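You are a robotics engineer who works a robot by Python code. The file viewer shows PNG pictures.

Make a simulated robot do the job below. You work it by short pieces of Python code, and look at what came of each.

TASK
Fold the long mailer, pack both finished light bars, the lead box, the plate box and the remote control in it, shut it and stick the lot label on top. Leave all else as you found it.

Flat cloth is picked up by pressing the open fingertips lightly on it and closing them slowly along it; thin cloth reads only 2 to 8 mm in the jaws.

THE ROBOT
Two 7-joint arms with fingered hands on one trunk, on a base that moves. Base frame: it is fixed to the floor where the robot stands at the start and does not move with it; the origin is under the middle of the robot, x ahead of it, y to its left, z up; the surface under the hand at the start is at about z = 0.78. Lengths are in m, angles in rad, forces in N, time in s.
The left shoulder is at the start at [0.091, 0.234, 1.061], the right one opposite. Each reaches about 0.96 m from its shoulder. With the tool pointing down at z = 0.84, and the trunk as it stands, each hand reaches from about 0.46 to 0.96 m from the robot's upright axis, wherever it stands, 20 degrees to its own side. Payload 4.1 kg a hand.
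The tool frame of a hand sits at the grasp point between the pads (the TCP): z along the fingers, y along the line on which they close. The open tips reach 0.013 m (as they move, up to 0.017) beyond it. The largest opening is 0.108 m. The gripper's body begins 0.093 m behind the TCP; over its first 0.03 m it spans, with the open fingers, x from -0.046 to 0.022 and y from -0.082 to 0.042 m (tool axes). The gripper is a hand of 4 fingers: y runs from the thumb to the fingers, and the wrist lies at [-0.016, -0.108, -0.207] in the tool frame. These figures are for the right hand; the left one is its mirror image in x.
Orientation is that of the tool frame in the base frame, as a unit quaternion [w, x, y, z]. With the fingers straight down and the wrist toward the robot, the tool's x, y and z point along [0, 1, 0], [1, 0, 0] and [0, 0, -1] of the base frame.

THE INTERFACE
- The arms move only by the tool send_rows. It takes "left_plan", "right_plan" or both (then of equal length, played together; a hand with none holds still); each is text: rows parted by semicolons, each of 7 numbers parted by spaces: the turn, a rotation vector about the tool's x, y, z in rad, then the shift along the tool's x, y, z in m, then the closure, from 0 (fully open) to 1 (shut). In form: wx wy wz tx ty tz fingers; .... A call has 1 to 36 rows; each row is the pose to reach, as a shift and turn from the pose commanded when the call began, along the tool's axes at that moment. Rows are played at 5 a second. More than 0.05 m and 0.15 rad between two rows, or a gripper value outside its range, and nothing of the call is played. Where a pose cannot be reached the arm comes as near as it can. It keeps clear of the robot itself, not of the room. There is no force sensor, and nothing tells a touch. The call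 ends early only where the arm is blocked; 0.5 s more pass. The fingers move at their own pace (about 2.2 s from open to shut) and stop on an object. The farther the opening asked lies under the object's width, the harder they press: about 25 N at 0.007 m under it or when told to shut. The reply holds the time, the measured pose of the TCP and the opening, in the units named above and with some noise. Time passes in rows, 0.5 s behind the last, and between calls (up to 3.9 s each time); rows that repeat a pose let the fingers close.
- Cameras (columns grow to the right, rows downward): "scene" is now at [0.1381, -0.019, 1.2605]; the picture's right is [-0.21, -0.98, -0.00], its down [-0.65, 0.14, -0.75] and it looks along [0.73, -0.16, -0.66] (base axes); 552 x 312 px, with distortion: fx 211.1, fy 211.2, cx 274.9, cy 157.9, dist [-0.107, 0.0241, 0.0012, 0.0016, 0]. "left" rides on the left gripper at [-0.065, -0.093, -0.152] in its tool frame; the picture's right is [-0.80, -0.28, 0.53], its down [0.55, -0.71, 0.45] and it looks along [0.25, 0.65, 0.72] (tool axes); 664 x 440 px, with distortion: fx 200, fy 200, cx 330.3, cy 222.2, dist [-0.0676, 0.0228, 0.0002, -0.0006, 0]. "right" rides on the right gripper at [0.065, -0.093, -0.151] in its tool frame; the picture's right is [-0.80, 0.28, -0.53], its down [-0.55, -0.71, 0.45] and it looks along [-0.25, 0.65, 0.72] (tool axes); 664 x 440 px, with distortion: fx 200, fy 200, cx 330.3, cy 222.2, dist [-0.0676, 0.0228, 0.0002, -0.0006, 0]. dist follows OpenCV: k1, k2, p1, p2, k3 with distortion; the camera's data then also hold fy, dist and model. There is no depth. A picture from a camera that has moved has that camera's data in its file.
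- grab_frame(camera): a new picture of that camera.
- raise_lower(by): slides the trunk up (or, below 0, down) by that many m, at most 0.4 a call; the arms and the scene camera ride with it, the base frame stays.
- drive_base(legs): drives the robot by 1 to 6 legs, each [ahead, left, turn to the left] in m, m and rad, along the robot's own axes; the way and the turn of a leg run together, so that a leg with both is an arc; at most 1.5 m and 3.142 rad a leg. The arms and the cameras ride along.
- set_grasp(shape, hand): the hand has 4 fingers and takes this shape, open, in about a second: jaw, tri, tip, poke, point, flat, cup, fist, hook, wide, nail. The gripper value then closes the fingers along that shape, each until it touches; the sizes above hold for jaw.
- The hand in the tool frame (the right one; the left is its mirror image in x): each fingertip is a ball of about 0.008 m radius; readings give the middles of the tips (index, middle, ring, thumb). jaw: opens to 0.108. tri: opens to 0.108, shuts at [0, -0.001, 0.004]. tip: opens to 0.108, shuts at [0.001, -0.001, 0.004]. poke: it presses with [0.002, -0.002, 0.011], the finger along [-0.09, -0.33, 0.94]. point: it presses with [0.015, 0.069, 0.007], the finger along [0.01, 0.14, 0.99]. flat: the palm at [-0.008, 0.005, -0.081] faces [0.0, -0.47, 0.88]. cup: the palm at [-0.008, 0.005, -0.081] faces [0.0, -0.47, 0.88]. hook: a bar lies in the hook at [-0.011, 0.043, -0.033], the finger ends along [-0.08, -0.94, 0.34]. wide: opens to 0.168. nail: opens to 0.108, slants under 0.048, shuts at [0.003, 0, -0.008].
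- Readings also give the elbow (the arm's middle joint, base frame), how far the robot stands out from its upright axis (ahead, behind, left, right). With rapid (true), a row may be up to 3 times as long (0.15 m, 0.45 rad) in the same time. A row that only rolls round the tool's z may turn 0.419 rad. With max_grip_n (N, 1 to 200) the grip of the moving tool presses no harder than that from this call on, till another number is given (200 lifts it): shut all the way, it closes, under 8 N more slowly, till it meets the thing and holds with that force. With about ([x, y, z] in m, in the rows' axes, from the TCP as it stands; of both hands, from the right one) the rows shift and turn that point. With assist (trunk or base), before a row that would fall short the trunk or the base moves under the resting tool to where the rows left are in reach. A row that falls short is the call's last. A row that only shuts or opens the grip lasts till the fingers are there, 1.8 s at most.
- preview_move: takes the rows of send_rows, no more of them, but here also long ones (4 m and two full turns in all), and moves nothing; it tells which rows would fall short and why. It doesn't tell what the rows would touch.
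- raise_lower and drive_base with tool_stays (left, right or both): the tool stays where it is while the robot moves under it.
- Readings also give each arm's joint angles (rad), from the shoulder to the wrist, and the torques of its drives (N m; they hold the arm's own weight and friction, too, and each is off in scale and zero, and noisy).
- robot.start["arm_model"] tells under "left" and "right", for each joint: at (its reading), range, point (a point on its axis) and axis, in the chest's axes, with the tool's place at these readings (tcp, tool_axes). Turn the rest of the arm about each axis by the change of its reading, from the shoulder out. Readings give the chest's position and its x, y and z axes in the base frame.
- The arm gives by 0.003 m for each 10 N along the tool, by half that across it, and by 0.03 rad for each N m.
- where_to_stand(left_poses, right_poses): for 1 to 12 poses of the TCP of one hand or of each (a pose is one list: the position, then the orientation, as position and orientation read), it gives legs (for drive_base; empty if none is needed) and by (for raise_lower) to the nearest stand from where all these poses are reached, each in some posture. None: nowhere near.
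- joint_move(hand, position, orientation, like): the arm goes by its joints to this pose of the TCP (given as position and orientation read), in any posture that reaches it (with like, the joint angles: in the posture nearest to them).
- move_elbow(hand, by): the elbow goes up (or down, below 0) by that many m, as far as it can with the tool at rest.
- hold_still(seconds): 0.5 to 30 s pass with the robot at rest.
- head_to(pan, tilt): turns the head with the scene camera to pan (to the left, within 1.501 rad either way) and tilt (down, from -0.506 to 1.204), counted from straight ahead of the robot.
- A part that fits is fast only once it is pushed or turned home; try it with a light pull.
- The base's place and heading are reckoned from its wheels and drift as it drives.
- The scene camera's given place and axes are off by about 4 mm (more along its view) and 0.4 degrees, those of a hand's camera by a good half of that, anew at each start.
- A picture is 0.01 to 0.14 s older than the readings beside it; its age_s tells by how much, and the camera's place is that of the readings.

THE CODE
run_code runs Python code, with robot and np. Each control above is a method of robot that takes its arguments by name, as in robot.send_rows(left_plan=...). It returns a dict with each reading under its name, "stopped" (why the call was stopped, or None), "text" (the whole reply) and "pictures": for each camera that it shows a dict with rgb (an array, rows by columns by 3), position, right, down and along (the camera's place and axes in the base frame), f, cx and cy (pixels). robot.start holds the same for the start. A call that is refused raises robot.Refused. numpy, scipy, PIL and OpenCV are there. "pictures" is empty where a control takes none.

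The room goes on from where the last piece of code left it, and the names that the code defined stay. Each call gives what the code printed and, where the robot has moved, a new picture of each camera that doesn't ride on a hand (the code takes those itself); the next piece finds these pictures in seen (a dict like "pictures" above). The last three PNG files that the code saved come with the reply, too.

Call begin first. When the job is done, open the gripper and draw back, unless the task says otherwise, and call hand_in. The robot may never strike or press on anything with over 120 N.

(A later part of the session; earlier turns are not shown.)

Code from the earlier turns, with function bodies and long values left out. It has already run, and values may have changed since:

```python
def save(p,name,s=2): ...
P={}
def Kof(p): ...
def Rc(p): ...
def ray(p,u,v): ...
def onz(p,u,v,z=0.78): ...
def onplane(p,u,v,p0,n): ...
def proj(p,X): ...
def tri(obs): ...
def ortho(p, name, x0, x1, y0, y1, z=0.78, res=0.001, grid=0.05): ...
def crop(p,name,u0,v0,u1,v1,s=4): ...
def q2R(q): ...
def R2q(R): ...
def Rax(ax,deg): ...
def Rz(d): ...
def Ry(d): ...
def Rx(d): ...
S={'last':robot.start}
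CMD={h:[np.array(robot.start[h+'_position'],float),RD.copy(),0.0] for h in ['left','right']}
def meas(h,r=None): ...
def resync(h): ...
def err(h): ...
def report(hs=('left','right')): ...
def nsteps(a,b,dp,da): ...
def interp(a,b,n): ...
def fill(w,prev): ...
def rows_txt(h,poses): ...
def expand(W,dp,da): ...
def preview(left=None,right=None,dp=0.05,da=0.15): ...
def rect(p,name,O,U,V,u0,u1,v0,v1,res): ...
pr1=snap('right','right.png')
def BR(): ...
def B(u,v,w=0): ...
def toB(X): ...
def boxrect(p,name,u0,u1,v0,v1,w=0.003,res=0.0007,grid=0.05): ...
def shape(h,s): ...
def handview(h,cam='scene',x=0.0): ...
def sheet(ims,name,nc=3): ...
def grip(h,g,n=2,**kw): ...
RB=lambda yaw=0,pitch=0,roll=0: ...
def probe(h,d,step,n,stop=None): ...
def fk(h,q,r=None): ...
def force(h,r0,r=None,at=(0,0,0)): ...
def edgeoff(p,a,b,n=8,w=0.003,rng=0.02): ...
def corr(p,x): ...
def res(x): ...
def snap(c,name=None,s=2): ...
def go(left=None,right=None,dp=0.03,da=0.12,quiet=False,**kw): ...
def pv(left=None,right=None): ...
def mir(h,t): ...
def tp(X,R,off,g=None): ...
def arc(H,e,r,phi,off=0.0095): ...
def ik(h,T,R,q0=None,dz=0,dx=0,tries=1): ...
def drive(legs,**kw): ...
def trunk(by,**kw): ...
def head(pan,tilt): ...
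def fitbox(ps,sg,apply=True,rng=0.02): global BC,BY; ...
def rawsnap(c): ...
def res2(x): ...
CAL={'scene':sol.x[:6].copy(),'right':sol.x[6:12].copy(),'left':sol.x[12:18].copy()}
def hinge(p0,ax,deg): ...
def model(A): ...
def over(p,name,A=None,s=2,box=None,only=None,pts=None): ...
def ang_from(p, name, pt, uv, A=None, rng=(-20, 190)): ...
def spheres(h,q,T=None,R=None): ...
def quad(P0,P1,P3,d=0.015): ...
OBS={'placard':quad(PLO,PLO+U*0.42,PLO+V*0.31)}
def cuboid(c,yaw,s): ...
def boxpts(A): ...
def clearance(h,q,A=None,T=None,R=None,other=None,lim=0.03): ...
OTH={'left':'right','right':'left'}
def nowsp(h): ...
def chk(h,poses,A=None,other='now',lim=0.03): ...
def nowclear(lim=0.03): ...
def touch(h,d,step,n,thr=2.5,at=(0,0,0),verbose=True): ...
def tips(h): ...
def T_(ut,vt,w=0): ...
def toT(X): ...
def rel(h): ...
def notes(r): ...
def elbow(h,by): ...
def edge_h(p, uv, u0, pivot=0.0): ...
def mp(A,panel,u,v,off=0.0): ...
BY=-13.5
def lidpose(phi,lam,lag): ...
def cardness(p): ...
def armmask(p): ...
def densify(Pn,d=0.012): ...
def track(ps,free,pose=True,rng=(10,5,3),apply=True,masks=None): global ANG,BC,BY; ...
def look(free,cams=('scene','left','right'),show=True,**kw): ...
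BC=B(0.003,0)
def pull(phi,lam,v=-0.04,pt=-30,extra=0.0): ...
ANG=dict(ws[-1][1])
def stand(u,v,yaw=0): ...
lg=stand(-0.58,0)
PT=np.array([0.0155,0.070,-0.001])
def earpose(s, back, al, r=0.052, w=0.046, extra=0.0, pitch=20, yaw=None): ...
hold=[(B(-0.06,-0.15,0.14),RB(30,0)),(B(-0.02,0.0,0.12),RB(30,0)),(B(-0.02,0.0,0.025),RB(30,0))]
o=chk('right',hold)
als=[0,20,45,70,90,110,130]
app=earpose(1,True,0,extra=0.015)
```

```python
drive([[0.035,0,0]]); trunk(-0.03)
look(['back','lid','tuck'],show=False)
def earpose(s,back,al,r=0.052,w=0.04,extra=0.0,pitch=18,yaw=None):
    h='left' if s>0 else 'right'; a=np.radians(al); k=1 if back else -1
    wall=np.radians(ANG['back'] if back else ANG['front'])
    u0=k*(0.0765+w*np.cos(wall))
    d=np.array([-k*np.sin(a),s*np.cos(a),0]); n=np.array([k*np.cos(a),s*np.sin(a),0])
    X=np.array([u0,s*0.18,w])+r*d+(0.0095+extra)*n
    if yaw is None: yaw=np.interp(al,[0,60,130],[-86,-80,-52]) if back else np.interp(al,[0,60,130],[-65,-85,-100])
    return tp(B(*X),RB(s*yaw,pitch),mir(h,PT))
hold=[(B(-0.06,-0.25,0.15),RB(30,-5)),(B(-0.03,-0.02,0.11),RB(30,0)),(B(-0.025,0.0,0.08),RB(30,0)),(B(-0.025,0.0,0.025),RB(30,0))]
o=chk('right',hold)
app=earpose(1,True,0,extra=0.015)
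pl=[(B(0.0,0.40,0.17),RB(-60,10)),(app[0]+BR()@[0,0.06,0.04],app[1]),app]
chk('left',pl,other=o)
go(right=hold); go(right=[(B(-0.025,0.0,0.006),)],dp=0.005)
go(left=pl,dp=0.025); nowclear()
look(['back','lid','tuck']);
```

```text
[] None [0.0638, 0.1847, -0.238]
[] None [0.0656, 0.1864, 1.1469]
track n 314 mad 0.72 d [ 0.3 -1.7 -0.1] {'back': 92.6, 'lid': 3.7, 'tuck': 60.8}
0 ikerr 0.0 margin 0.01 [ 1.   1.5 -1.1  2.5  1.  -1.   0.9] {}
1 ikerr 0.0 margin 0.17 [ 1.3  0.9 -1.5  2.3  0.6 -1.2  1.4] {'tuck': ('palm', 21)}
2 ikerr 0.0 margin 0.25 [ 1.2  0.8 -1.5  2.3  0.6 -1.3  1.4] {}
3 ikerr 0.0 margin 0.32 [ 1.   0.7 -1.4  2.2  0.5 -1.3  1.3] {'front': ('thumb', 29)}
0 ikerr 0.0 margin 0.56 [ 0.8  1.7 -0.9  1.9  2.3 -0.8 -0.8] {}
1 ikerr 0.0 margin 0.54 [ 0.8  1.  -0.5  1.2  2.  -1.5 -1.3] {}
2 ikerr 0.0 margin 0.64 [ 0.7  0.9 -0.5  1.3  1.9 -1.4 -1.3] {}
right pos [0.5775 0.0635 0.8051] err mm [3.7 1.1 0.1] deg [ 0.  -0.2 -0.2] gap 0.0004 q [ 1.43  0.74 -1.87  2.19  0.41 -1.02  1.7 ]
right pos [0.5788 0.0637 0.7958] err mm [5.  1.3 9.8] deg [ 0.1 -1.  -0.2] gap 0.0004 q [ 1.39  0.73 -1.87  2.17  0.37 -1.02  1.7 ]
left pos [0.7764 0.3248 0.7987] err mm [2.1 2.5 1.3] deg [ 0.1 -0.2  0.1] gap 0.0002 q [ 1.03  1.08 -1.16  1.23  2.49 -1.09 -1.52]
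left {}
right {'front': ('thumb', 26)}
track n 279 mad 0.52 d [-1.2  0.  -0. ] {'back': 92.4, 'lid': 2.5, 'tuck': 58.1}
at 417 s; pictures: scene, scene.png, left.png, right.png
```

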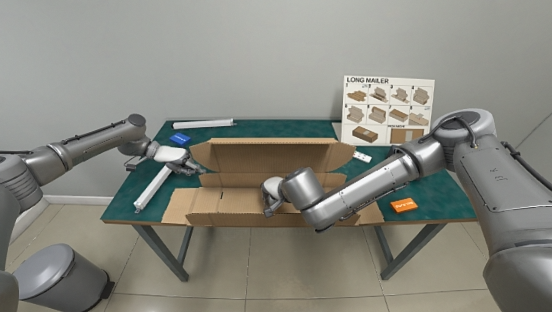

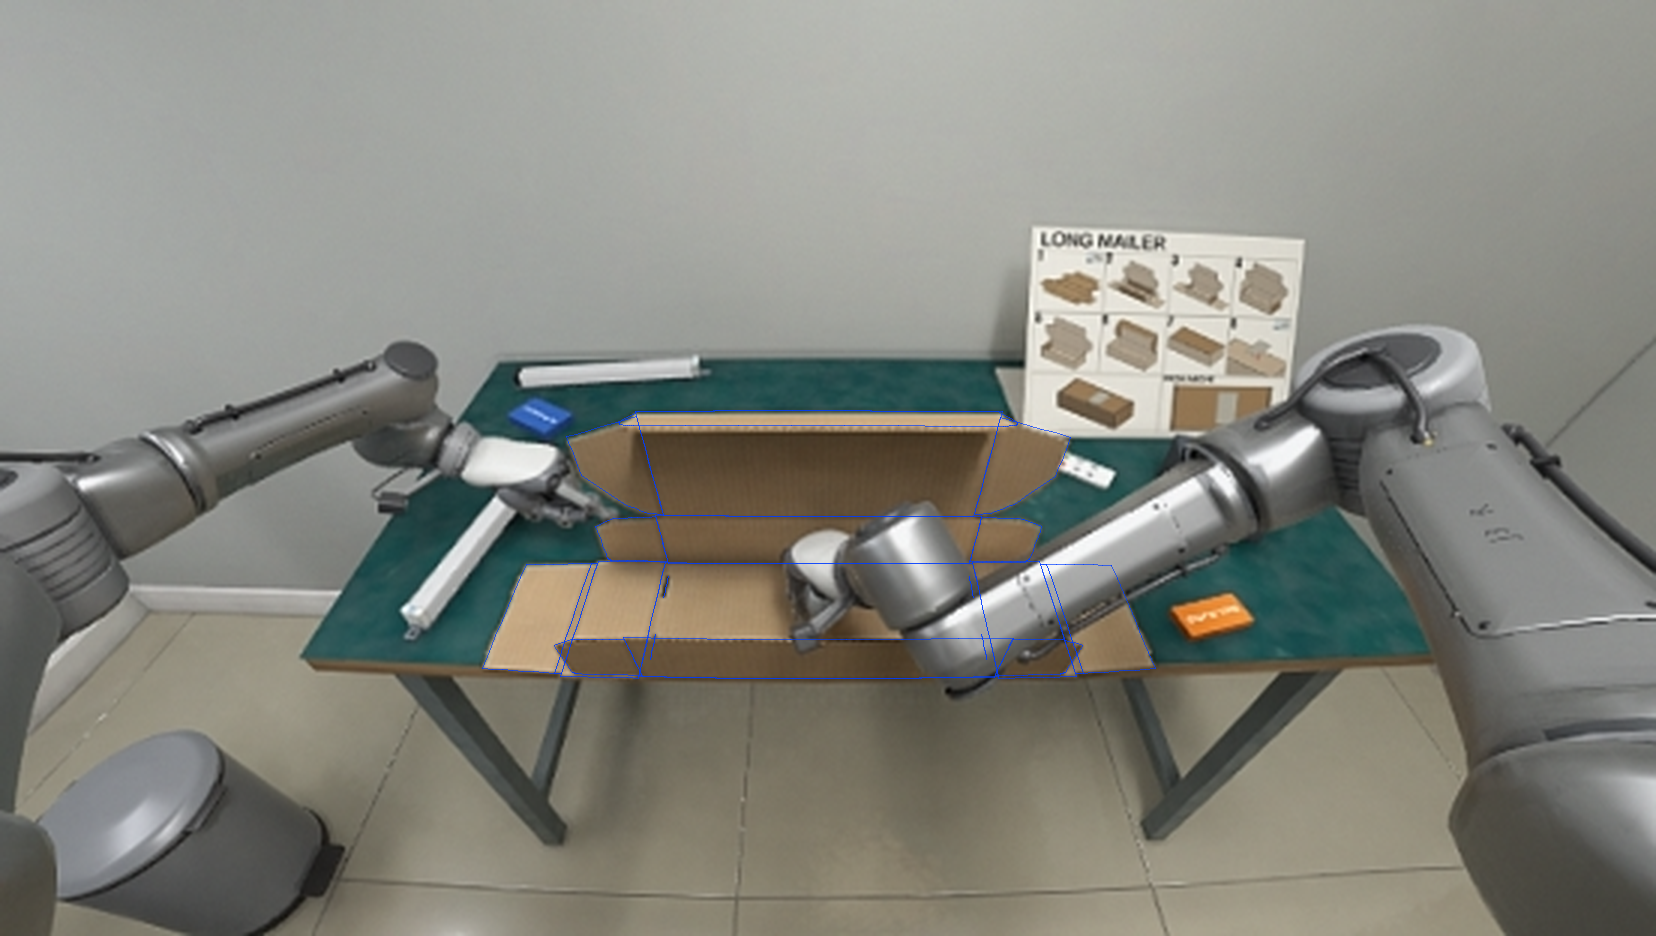

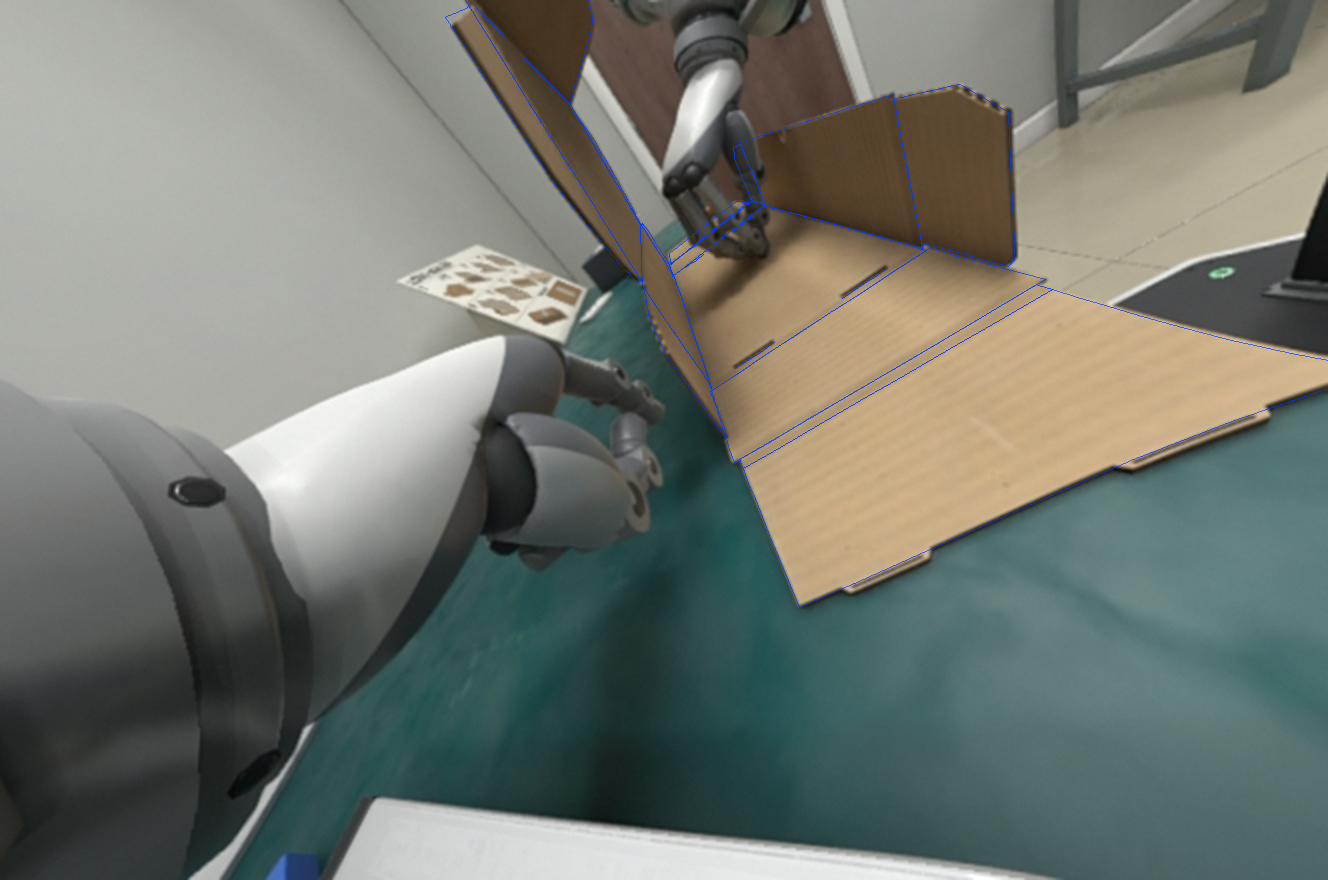

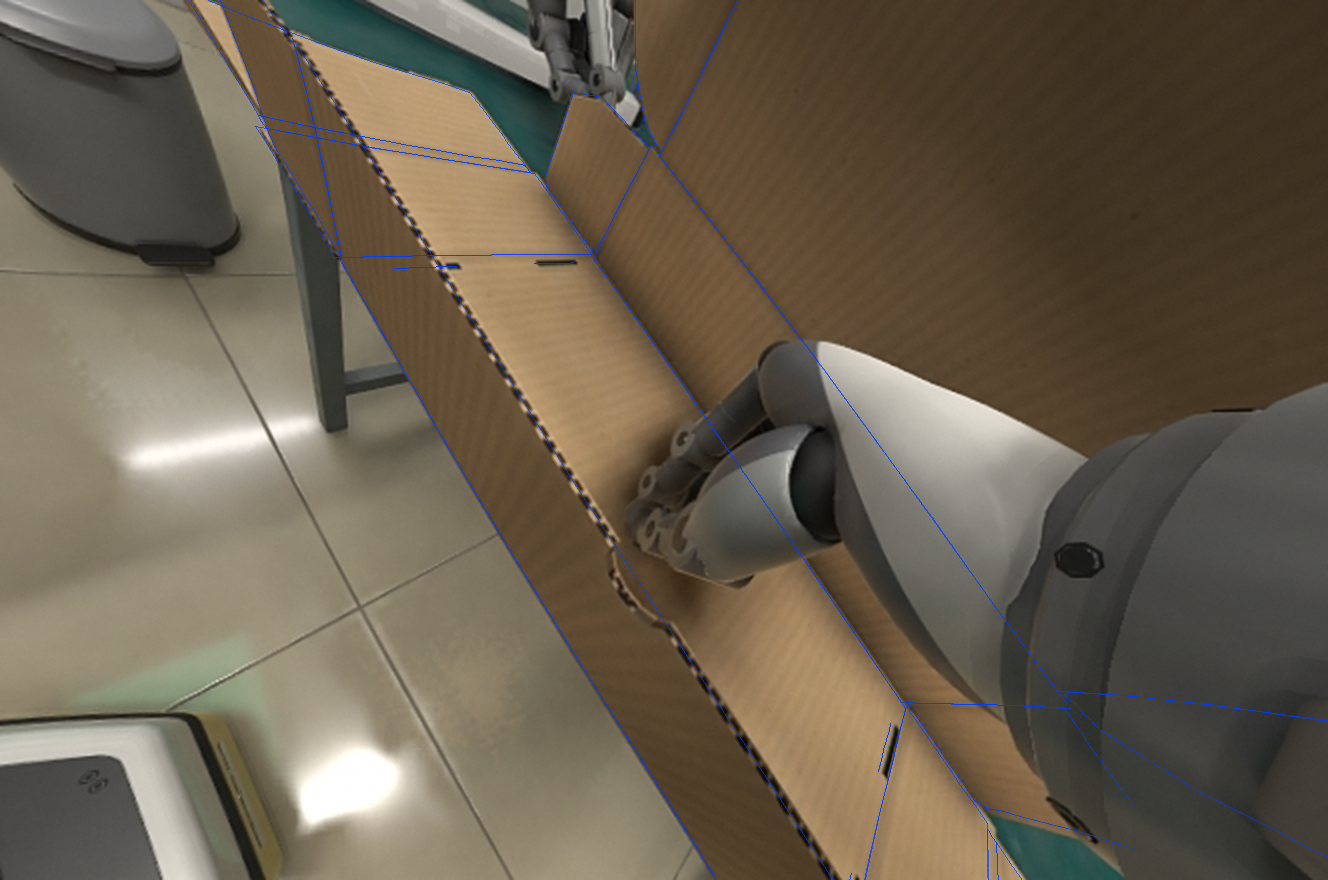

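```python
def foldear(s,back,top=131,pre=''):
    h='left' if s>0 else 'right'; n=('be' if back else 'fe')+('L' if s>0 else 'R')
    go(**{h:[earpose(s,back,a) for a in (0,15,30,45,60)]},dp=0.008,quiet=True); ANG[n]=60
    ims=[over(snap(h),None,s=1)]
    go(**{h:[earpose(s,back,a) for a in (75,90,105,118,top)]},dp=0.008,quiet=True); ANG[n]=top-2
    ims+=[over(snap(h),None,s=1)]
    go(**{h:[earpose(s,back,a) for a in (118,105,90)]+[earpose(s,back,85,extra=0.025)]},dp=0.008,quiet=True); ANG[n]=89
    sheet(ims,'seq.png',2); over(snap(h),h+'.png'); over(snap(OTH[h]),OTH[h]+'.png')
foldear(1,True)
```

```text
at 429 s; pictures: scene, seq.png, left.png, right.png
```

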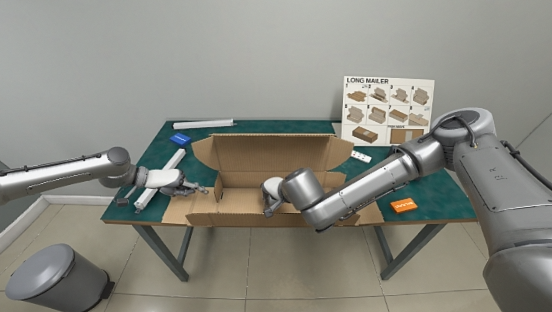

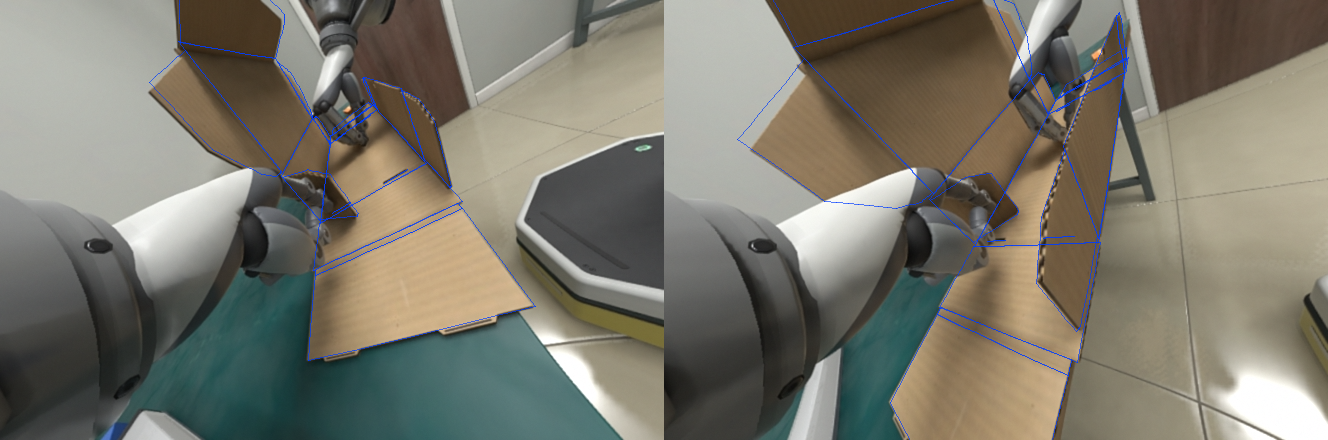

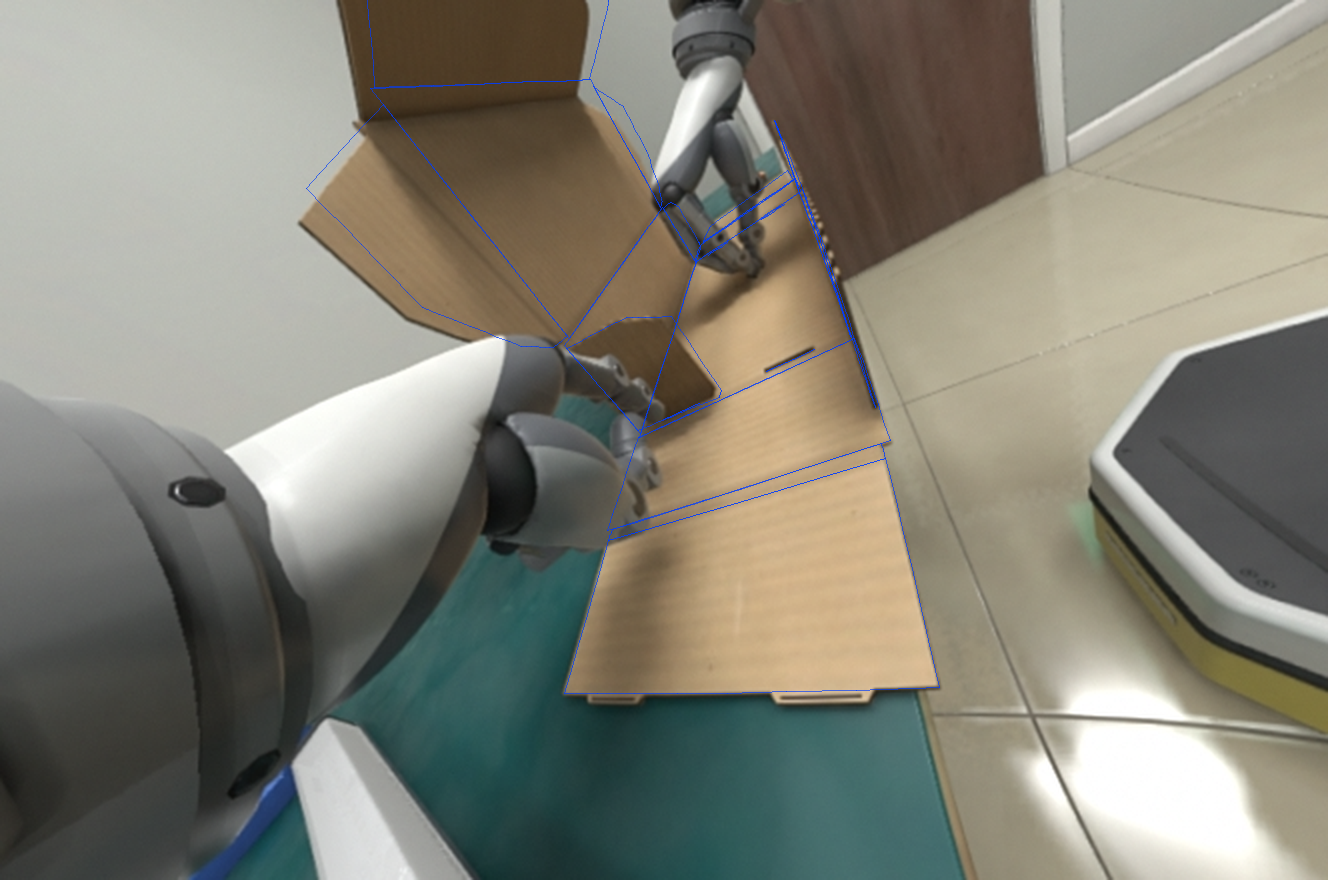

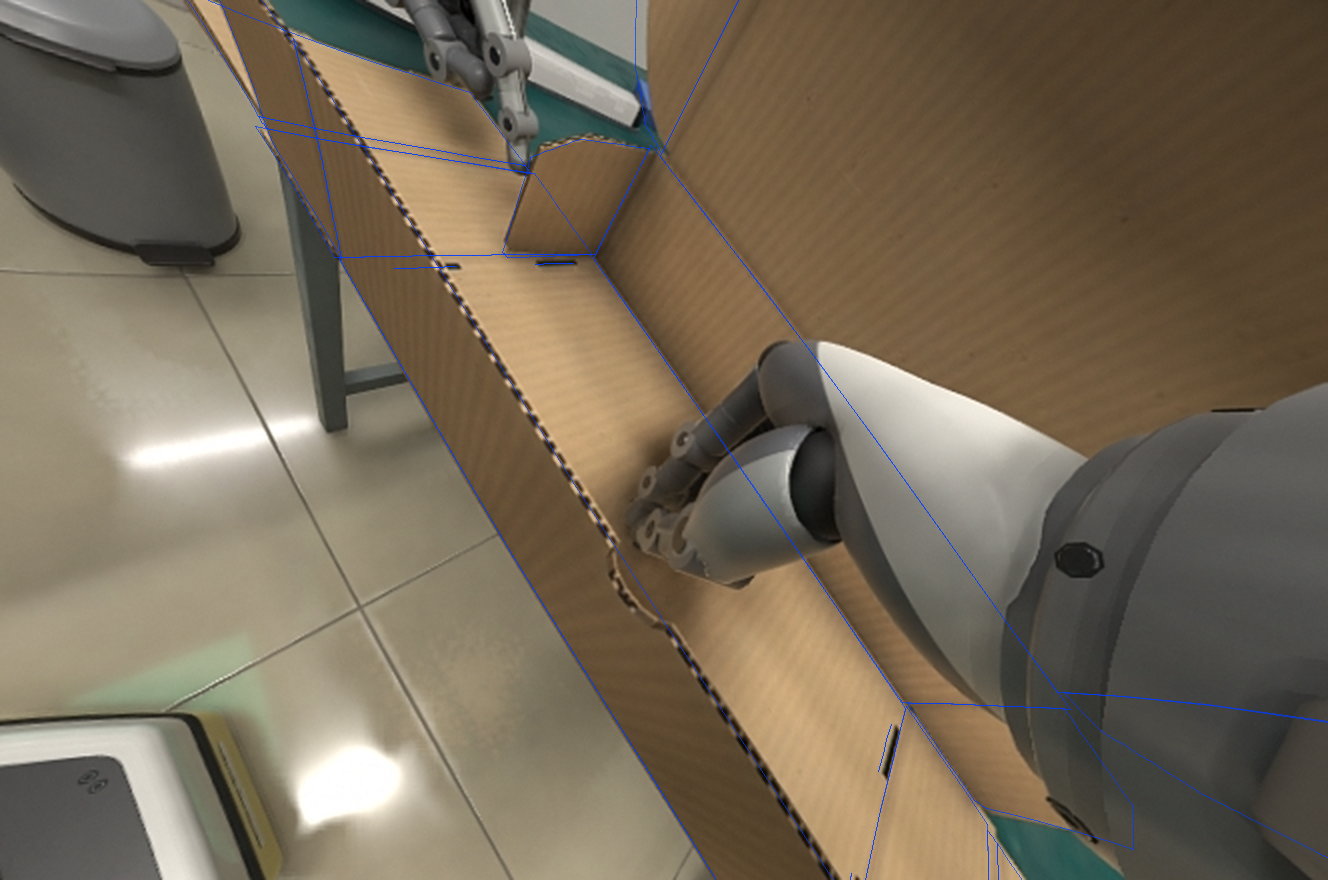

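```python
ANG.update(back=90,lid=1)
look(['back','lid','tuck'],show=False)
app=earpose(1,False,0,extra=0.015)
pl=[(CMD['left'][0]+BR()@[0,0.06,0.03],),(app[0]+BR()@[0,0.06,0.03],app[1]),app]
als=[0,30,60,90,110,131]
chk('left',pl+[earpose(1,False,a) for a in als],A=[ANG]*3+[dict(ANG,feL=a) for a in als])
go(left=pl,dp=0.025); nowclear()
foldear(1,False)
```

```text
track n 258 mad 0.78 d [-0.3 -1.1  0. ] {'back': 87.6, 'lid': 1.0, 'tuck': 62.1}
0 ikerr 0.0 margin 0.69 [ 0.5  1.3 -0.6  1.8  2.2 -0.8 -1.1] {}
1 ikerr 0.0 margin 0.33 [-0.2  1.5 -0.2  2.2  2.2 -0.6 -1.1] {}
2 ikerr 0.0 margin 0.22 [-0.1  1.3 -0.3  2.3  1.7 -0.6 -0.7] {}
3 ikerr 0.0 margin 0.26 [-0.1  1.2 -0.2  2.3  1.7 -0.8 -0.7] {}
4 ikerr 0.0 margin 0.44 [ 0.1  1.1 -0.2  2.1  1.8 -1.  -0.9] {}
5 ikerr 0.0 margin 0.61 [ 0.3  1.  -0.3  1.9  1.9 -1.2 -1. ] {}
6 ikerr 0.0 margin 0.70 [ 0.4  1.  -0.4  1.8  1.9 -1.2 -1.1] {}
7 ikerr 0.0 margin 0.74 [ 0.5  1.  -0.5  1.8  2.  -1.3 -1.1] {}
8 ikerr 0.0 margin 0.74 [ 0.6  1.  -0.6  1.8  2.  -1.3 -1.2] {'beL': ('knuckle', 24)}
left pos [0.5532 0.3755 0.7968] err mm [ 3.7  1.5 -0.6] deg [-0. -0. -0.] gap 0.1038 q [ 0.7   1.65 -1.25  2.26  2.4  -0.23 -1.26]
left {}
right {'front': ('thumb', 27)}
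at 446 s; pictures: scene, seq.png, left.png, right.png
```

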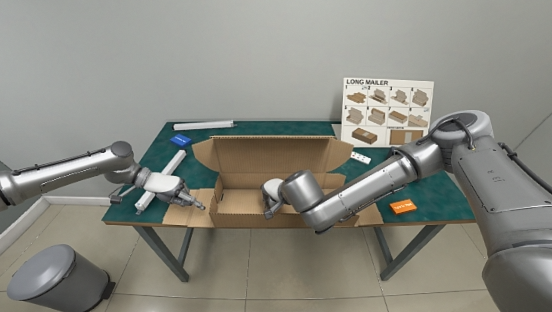

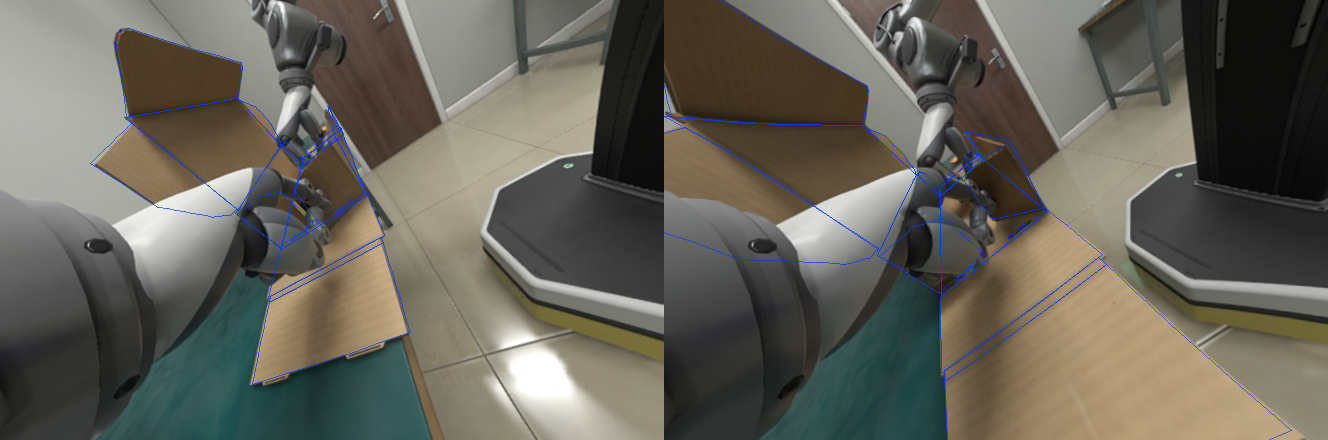

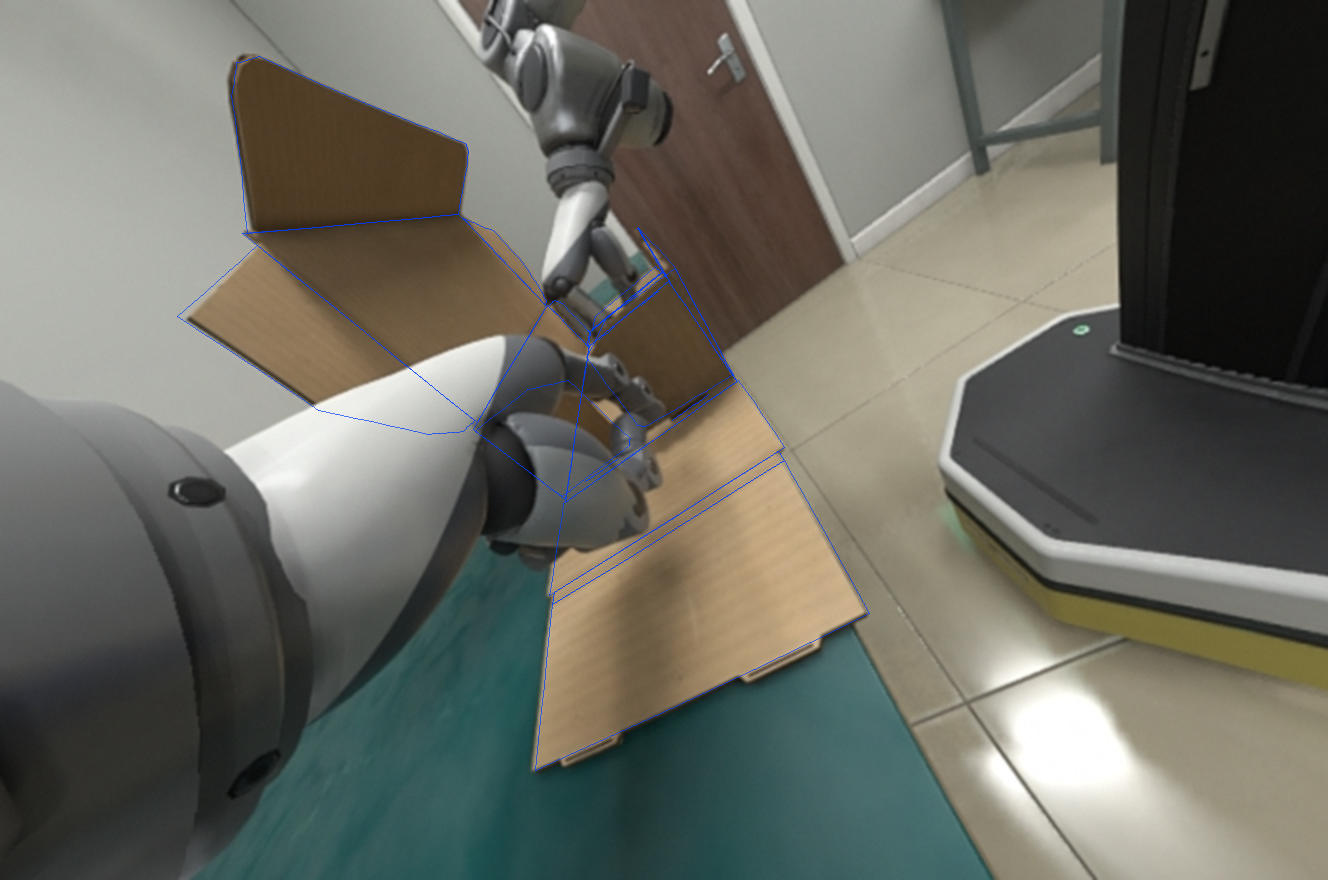

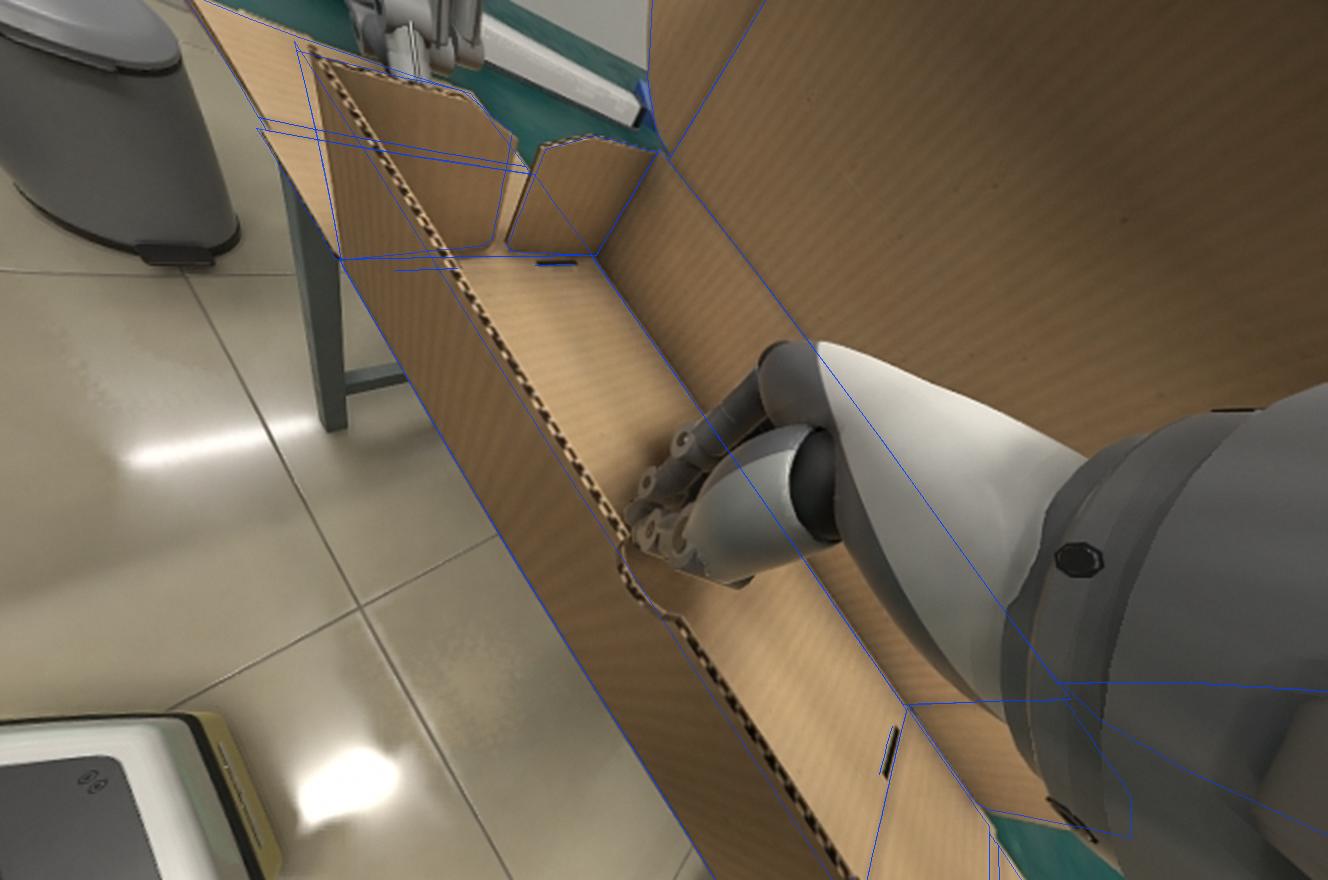

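```python
ANG.update(front=86)
go(left=[(CMD['left'][0]+BR()@[0,0.05,0.06],),(B(-0.06,0.33,0.16),RB(-50,0))],right=[(CMD['right'][0]+[0,0,0.05],),(B(-0.03,-0.02,0.115),)],dp=0.02,quiet=True)
go(right=[(B(-0.05,-0.25,0.14),RB(40,-5)),(B(-0.03,-0.34,0.17),RB(60,0))],quiet=True)
shape('left','jaw'); grip('left',1.0,max_grip_n=15); shape('right','point')
look(['back','lid','tuck'],show=False)
hold=[(B(-0.05,0.25,0.14),RB(-35,-5)),(B(-0.03,0.02,0.115),RB(-30,0)),(B(-0.025,0.0,0.08),RB(-30,0)),(B(-0.025,0.0,0.025),RB(-30,0))]
o=chk('left',hold)
app=earpose(-1,True,0,extra=0.012)
pl=[(app[0]+BR()@[-0.02,-0.05,0.08],app[1]),(app[0]+BR()@[0,-0.04,0.04],app[1]),app]
chk('right',pl+[earpose(-1,True,a) for a in (0,30,60)],other=o,lim=0.05)
print(toB([0.655,-0.495,0.83]))
```

```text
track n 409 mad 0.80 d [0.8 1.7 0.1] {'back': 88.1, 'lid': 2.0, 'tuck': 60.1}
0 ikerr 0.0 margin 0.04 [ 0.9  1.5 -1.   2.5  1.1 -1.   0.8] {}
1 ikerr 0.0 margin 0.16 [ 1.3  0.8 -1.5  2.4  0.6 -1.3  1.4] {}
2 ikerr 0.0 margin 0.24 [ 1.2  0.8 -1.5  2.3  0.6 -1.3  1.4] {}
3 ikerr 0.0 margin 0.33 [ 1.   0.7 -1.4  2.2  0.4 -1.3  1.3] {'front': ('thumb', 27)}
0 ikerr 0.0 margin 0.64 [ 0.8  1.1 -0.7  1.3  2.2 -1.3 -1.3] {}
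1 ikerr 0.0 margin 0.56 [ 0.8  0.9 -0.5  1.2  2.  -1.4 -1.3] {'disp': ('flange', 44)}
2 ikerr 0.0 margin 0.63 [ 0.7  0.9 -0.5  1.2  1.9 -1.4 -1.3] {'disp': ('flange', 22)}
3 ikerr 0.0 margin 0.65 [ 0.7  0.9 -0.5  1.3  1.9 -1.4 -1.3] {'disp': ('flange', 23), 'beR': ('knuckle', 48)}
4 ikerr 0.0 margin 0.72 [ 0.6  0.9 -0.4  1.5  1.9 -1.3 -1.2] {'disp': ('wrist', 37), 'beR': ('knuckle', 45), 'dustR': ('knuckle', 47)}
5 ikerr 0.0 margin 0.81 [ 0.5  0.9 -0.4  1.7  1.9 -1.2 -1. ] {'beR': ('knuckle', 41), 'dustR': ('knuckle', 42)}
[ 0.1825 -0.5245  0.05  ]
at 464 s; pictures: scene
```

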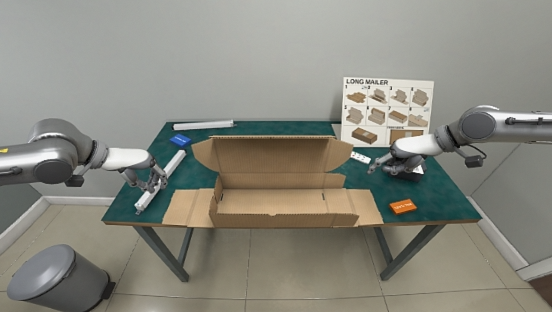

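```python
go(right=[(B(0.0,-0.45,0.24),RB(-10,-15))],quiet=True); pa=snap('right')
go(right=[(B(0.08,-0.62,0.24),RB(10,-15))],quiet=True); pb_=snap('right')
save(pa,'a.png'); save(pb_,'b.png')
```

```text
at 469 s; pictures: scene, a.png, b.png
```

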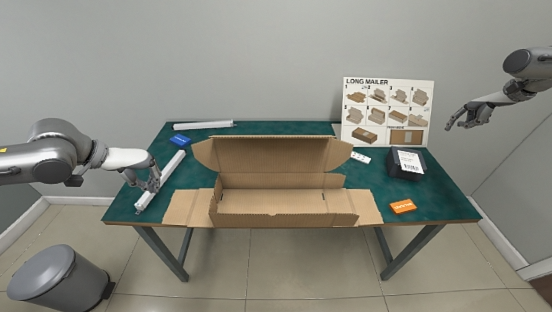

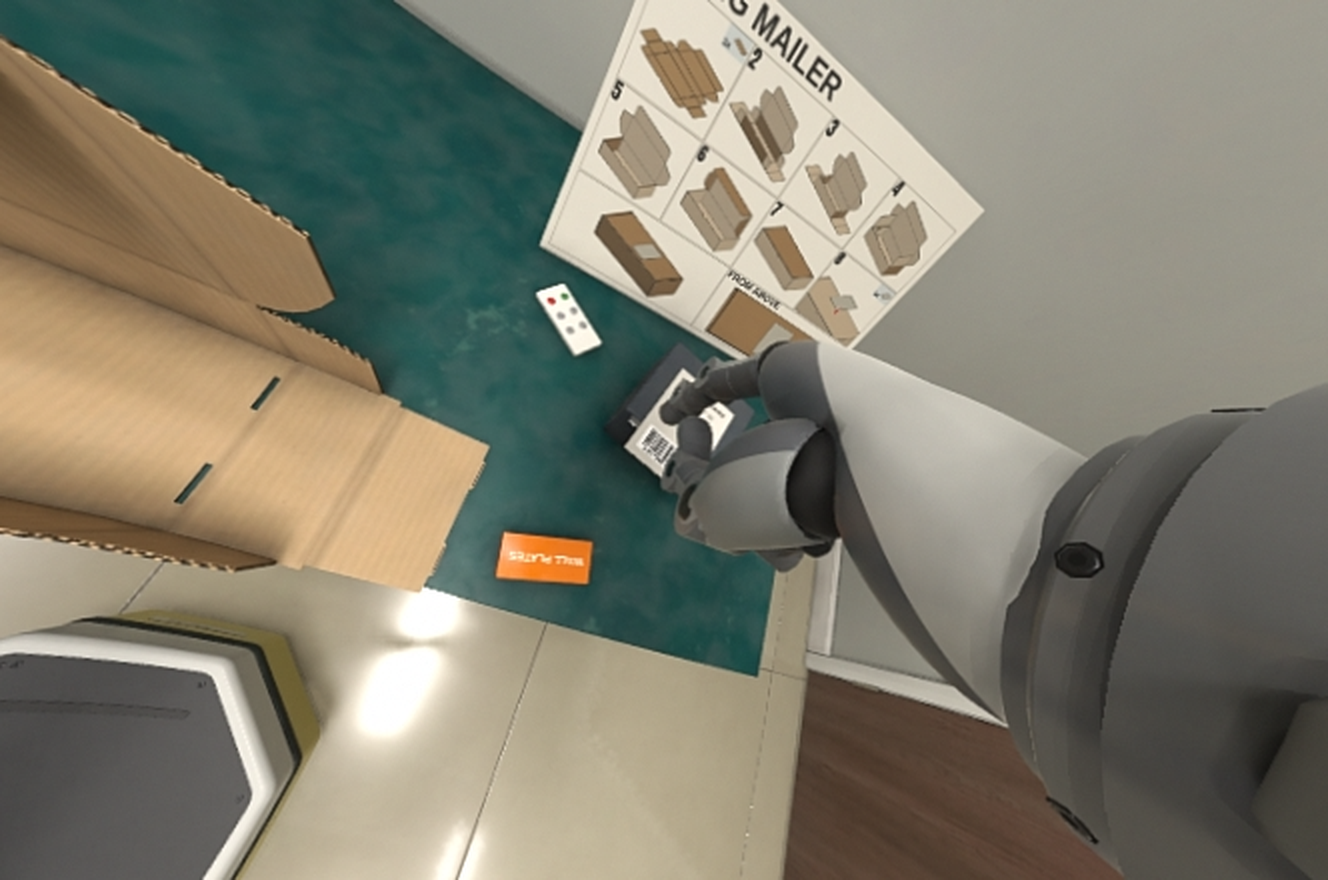

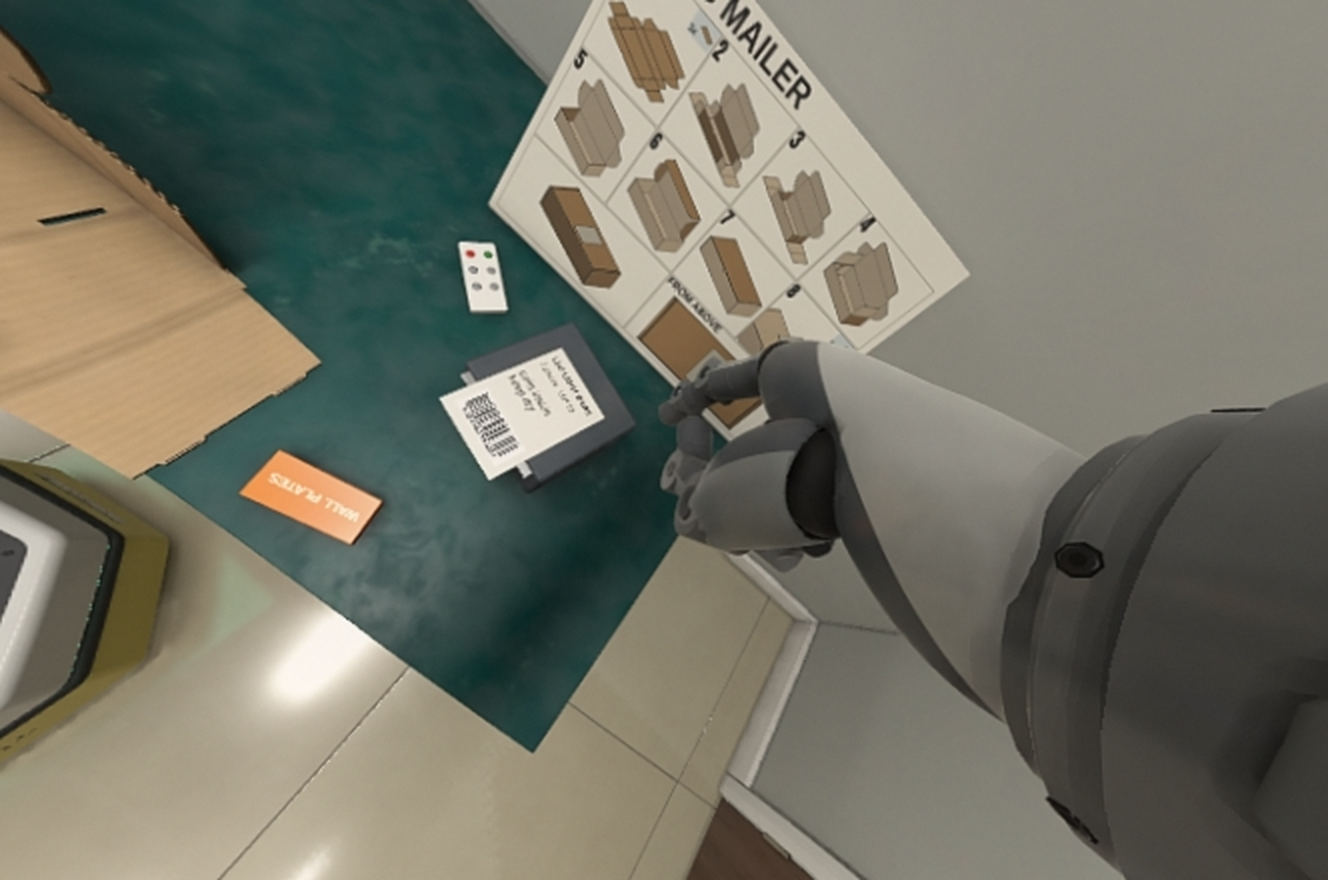

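```python
def px(u,v,s=2): return ((u+0.5)/s-0.5,(v+0.5)/s-0.5)
p1c=corr(pr1,CAL['right'])
LAB=[]
for nm,a,b,c in [('far left',(459,360),(561,347),(685,369)),('far right',(527,418),(605,417),(734,414)),('near right',(421,515),(490,480),None),('near left',(328,441),(440,397),(623,447)),('disp far left',(461,333),(573,322),(678,343)),('disp far right',(557,417),(635,424),(753,410))]:
    o=[(p1c,*px(*a)),(pb_,*px(*b))]+([(pa,*px(*c))] if c else [])
    X,e=tri(o); print(nm,X,toB(X),np.round(e,4)); LAB.append(X)
```

```text
far left [ 0.6833 -0.4736  0.8634] [ 0.2051 -0.4971  0.0834] [0.0005 0.0006 0.0011]
far right [ 0.6487 -0.5379  0.861 ] [ 0.1862 -0.5677  0.081 ] [0.0018 0.0014 0.0012]
near right [ 0.5488 -0.4829  0.8688] [ 0.0763 -0.537   0.0888] [0.0008 0.0008]
near left [ 0.5893 -0.4163  0.8558] [ 0.1005 -0.4629  0.0758] [0.0011 0.0009 0.0017]
disp far left [ 0.7185 -0.4685  0.8552] [ 0.2382 -0.4841  0.0752] [0.0014 0.0014 0.002 ]
disp far right [ 0.6599 -0.5647  0.8599] [ 0.2032 -0.5912  0.0799] [0.0029 0.0029 0.0008]
at 469 s; pictures: none, as the robot has not moved
```

```python
OBS['disp']=cuboid([0.637,-0.487,0.823],-29,(0.15,0.115,0.086))
go(left=hold); go(left=[(B(-0.025,0.0,0.006),)],dp=0.005)
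go(right=[(B(0.02,-0.40,0.2),RB(50,5))]+pl,dp=0.025); nowclear()
look(['back','lid','tuck'],show=False)
foldear(-1,True)
```

```text
left pos [0.5746 0.0665 0.8051] err mm [1.3 3.4 0.1] deg [ 0.1 -0.3  0.2] gap 0.0001 q [ 1.02  0.71 -1.44  2.21  0.43 -1.28  1.32]
left pos [0.5761 0.0632 0.796 ] err mm [ 2.8  0.1 10. ] deg [-0.6 -0.9  0.2] gap 0.0001 q [ 1.    0.7  -1.45  2.18  0.39 -1.25  1.32]
right pos [ 0.6389 -0.2577  0.7973] err mm [ 2.7  1.4 -0.1] deg [-0.1  0.   0.1] gap 0.1037 q [ 1.02  1.03 -1.14  1.2   2.46 -1.11 -1.52]
left {'front': ('thumb', 23)}
right {}
track n 264 mad 0.55 d [-0.4 -0.1 -0. ] {'back': 88.6, 'lid': 0.3, 'tuck': 58.8}
at 488 s; pictures: scene, seq.png, right.png, left.png
```

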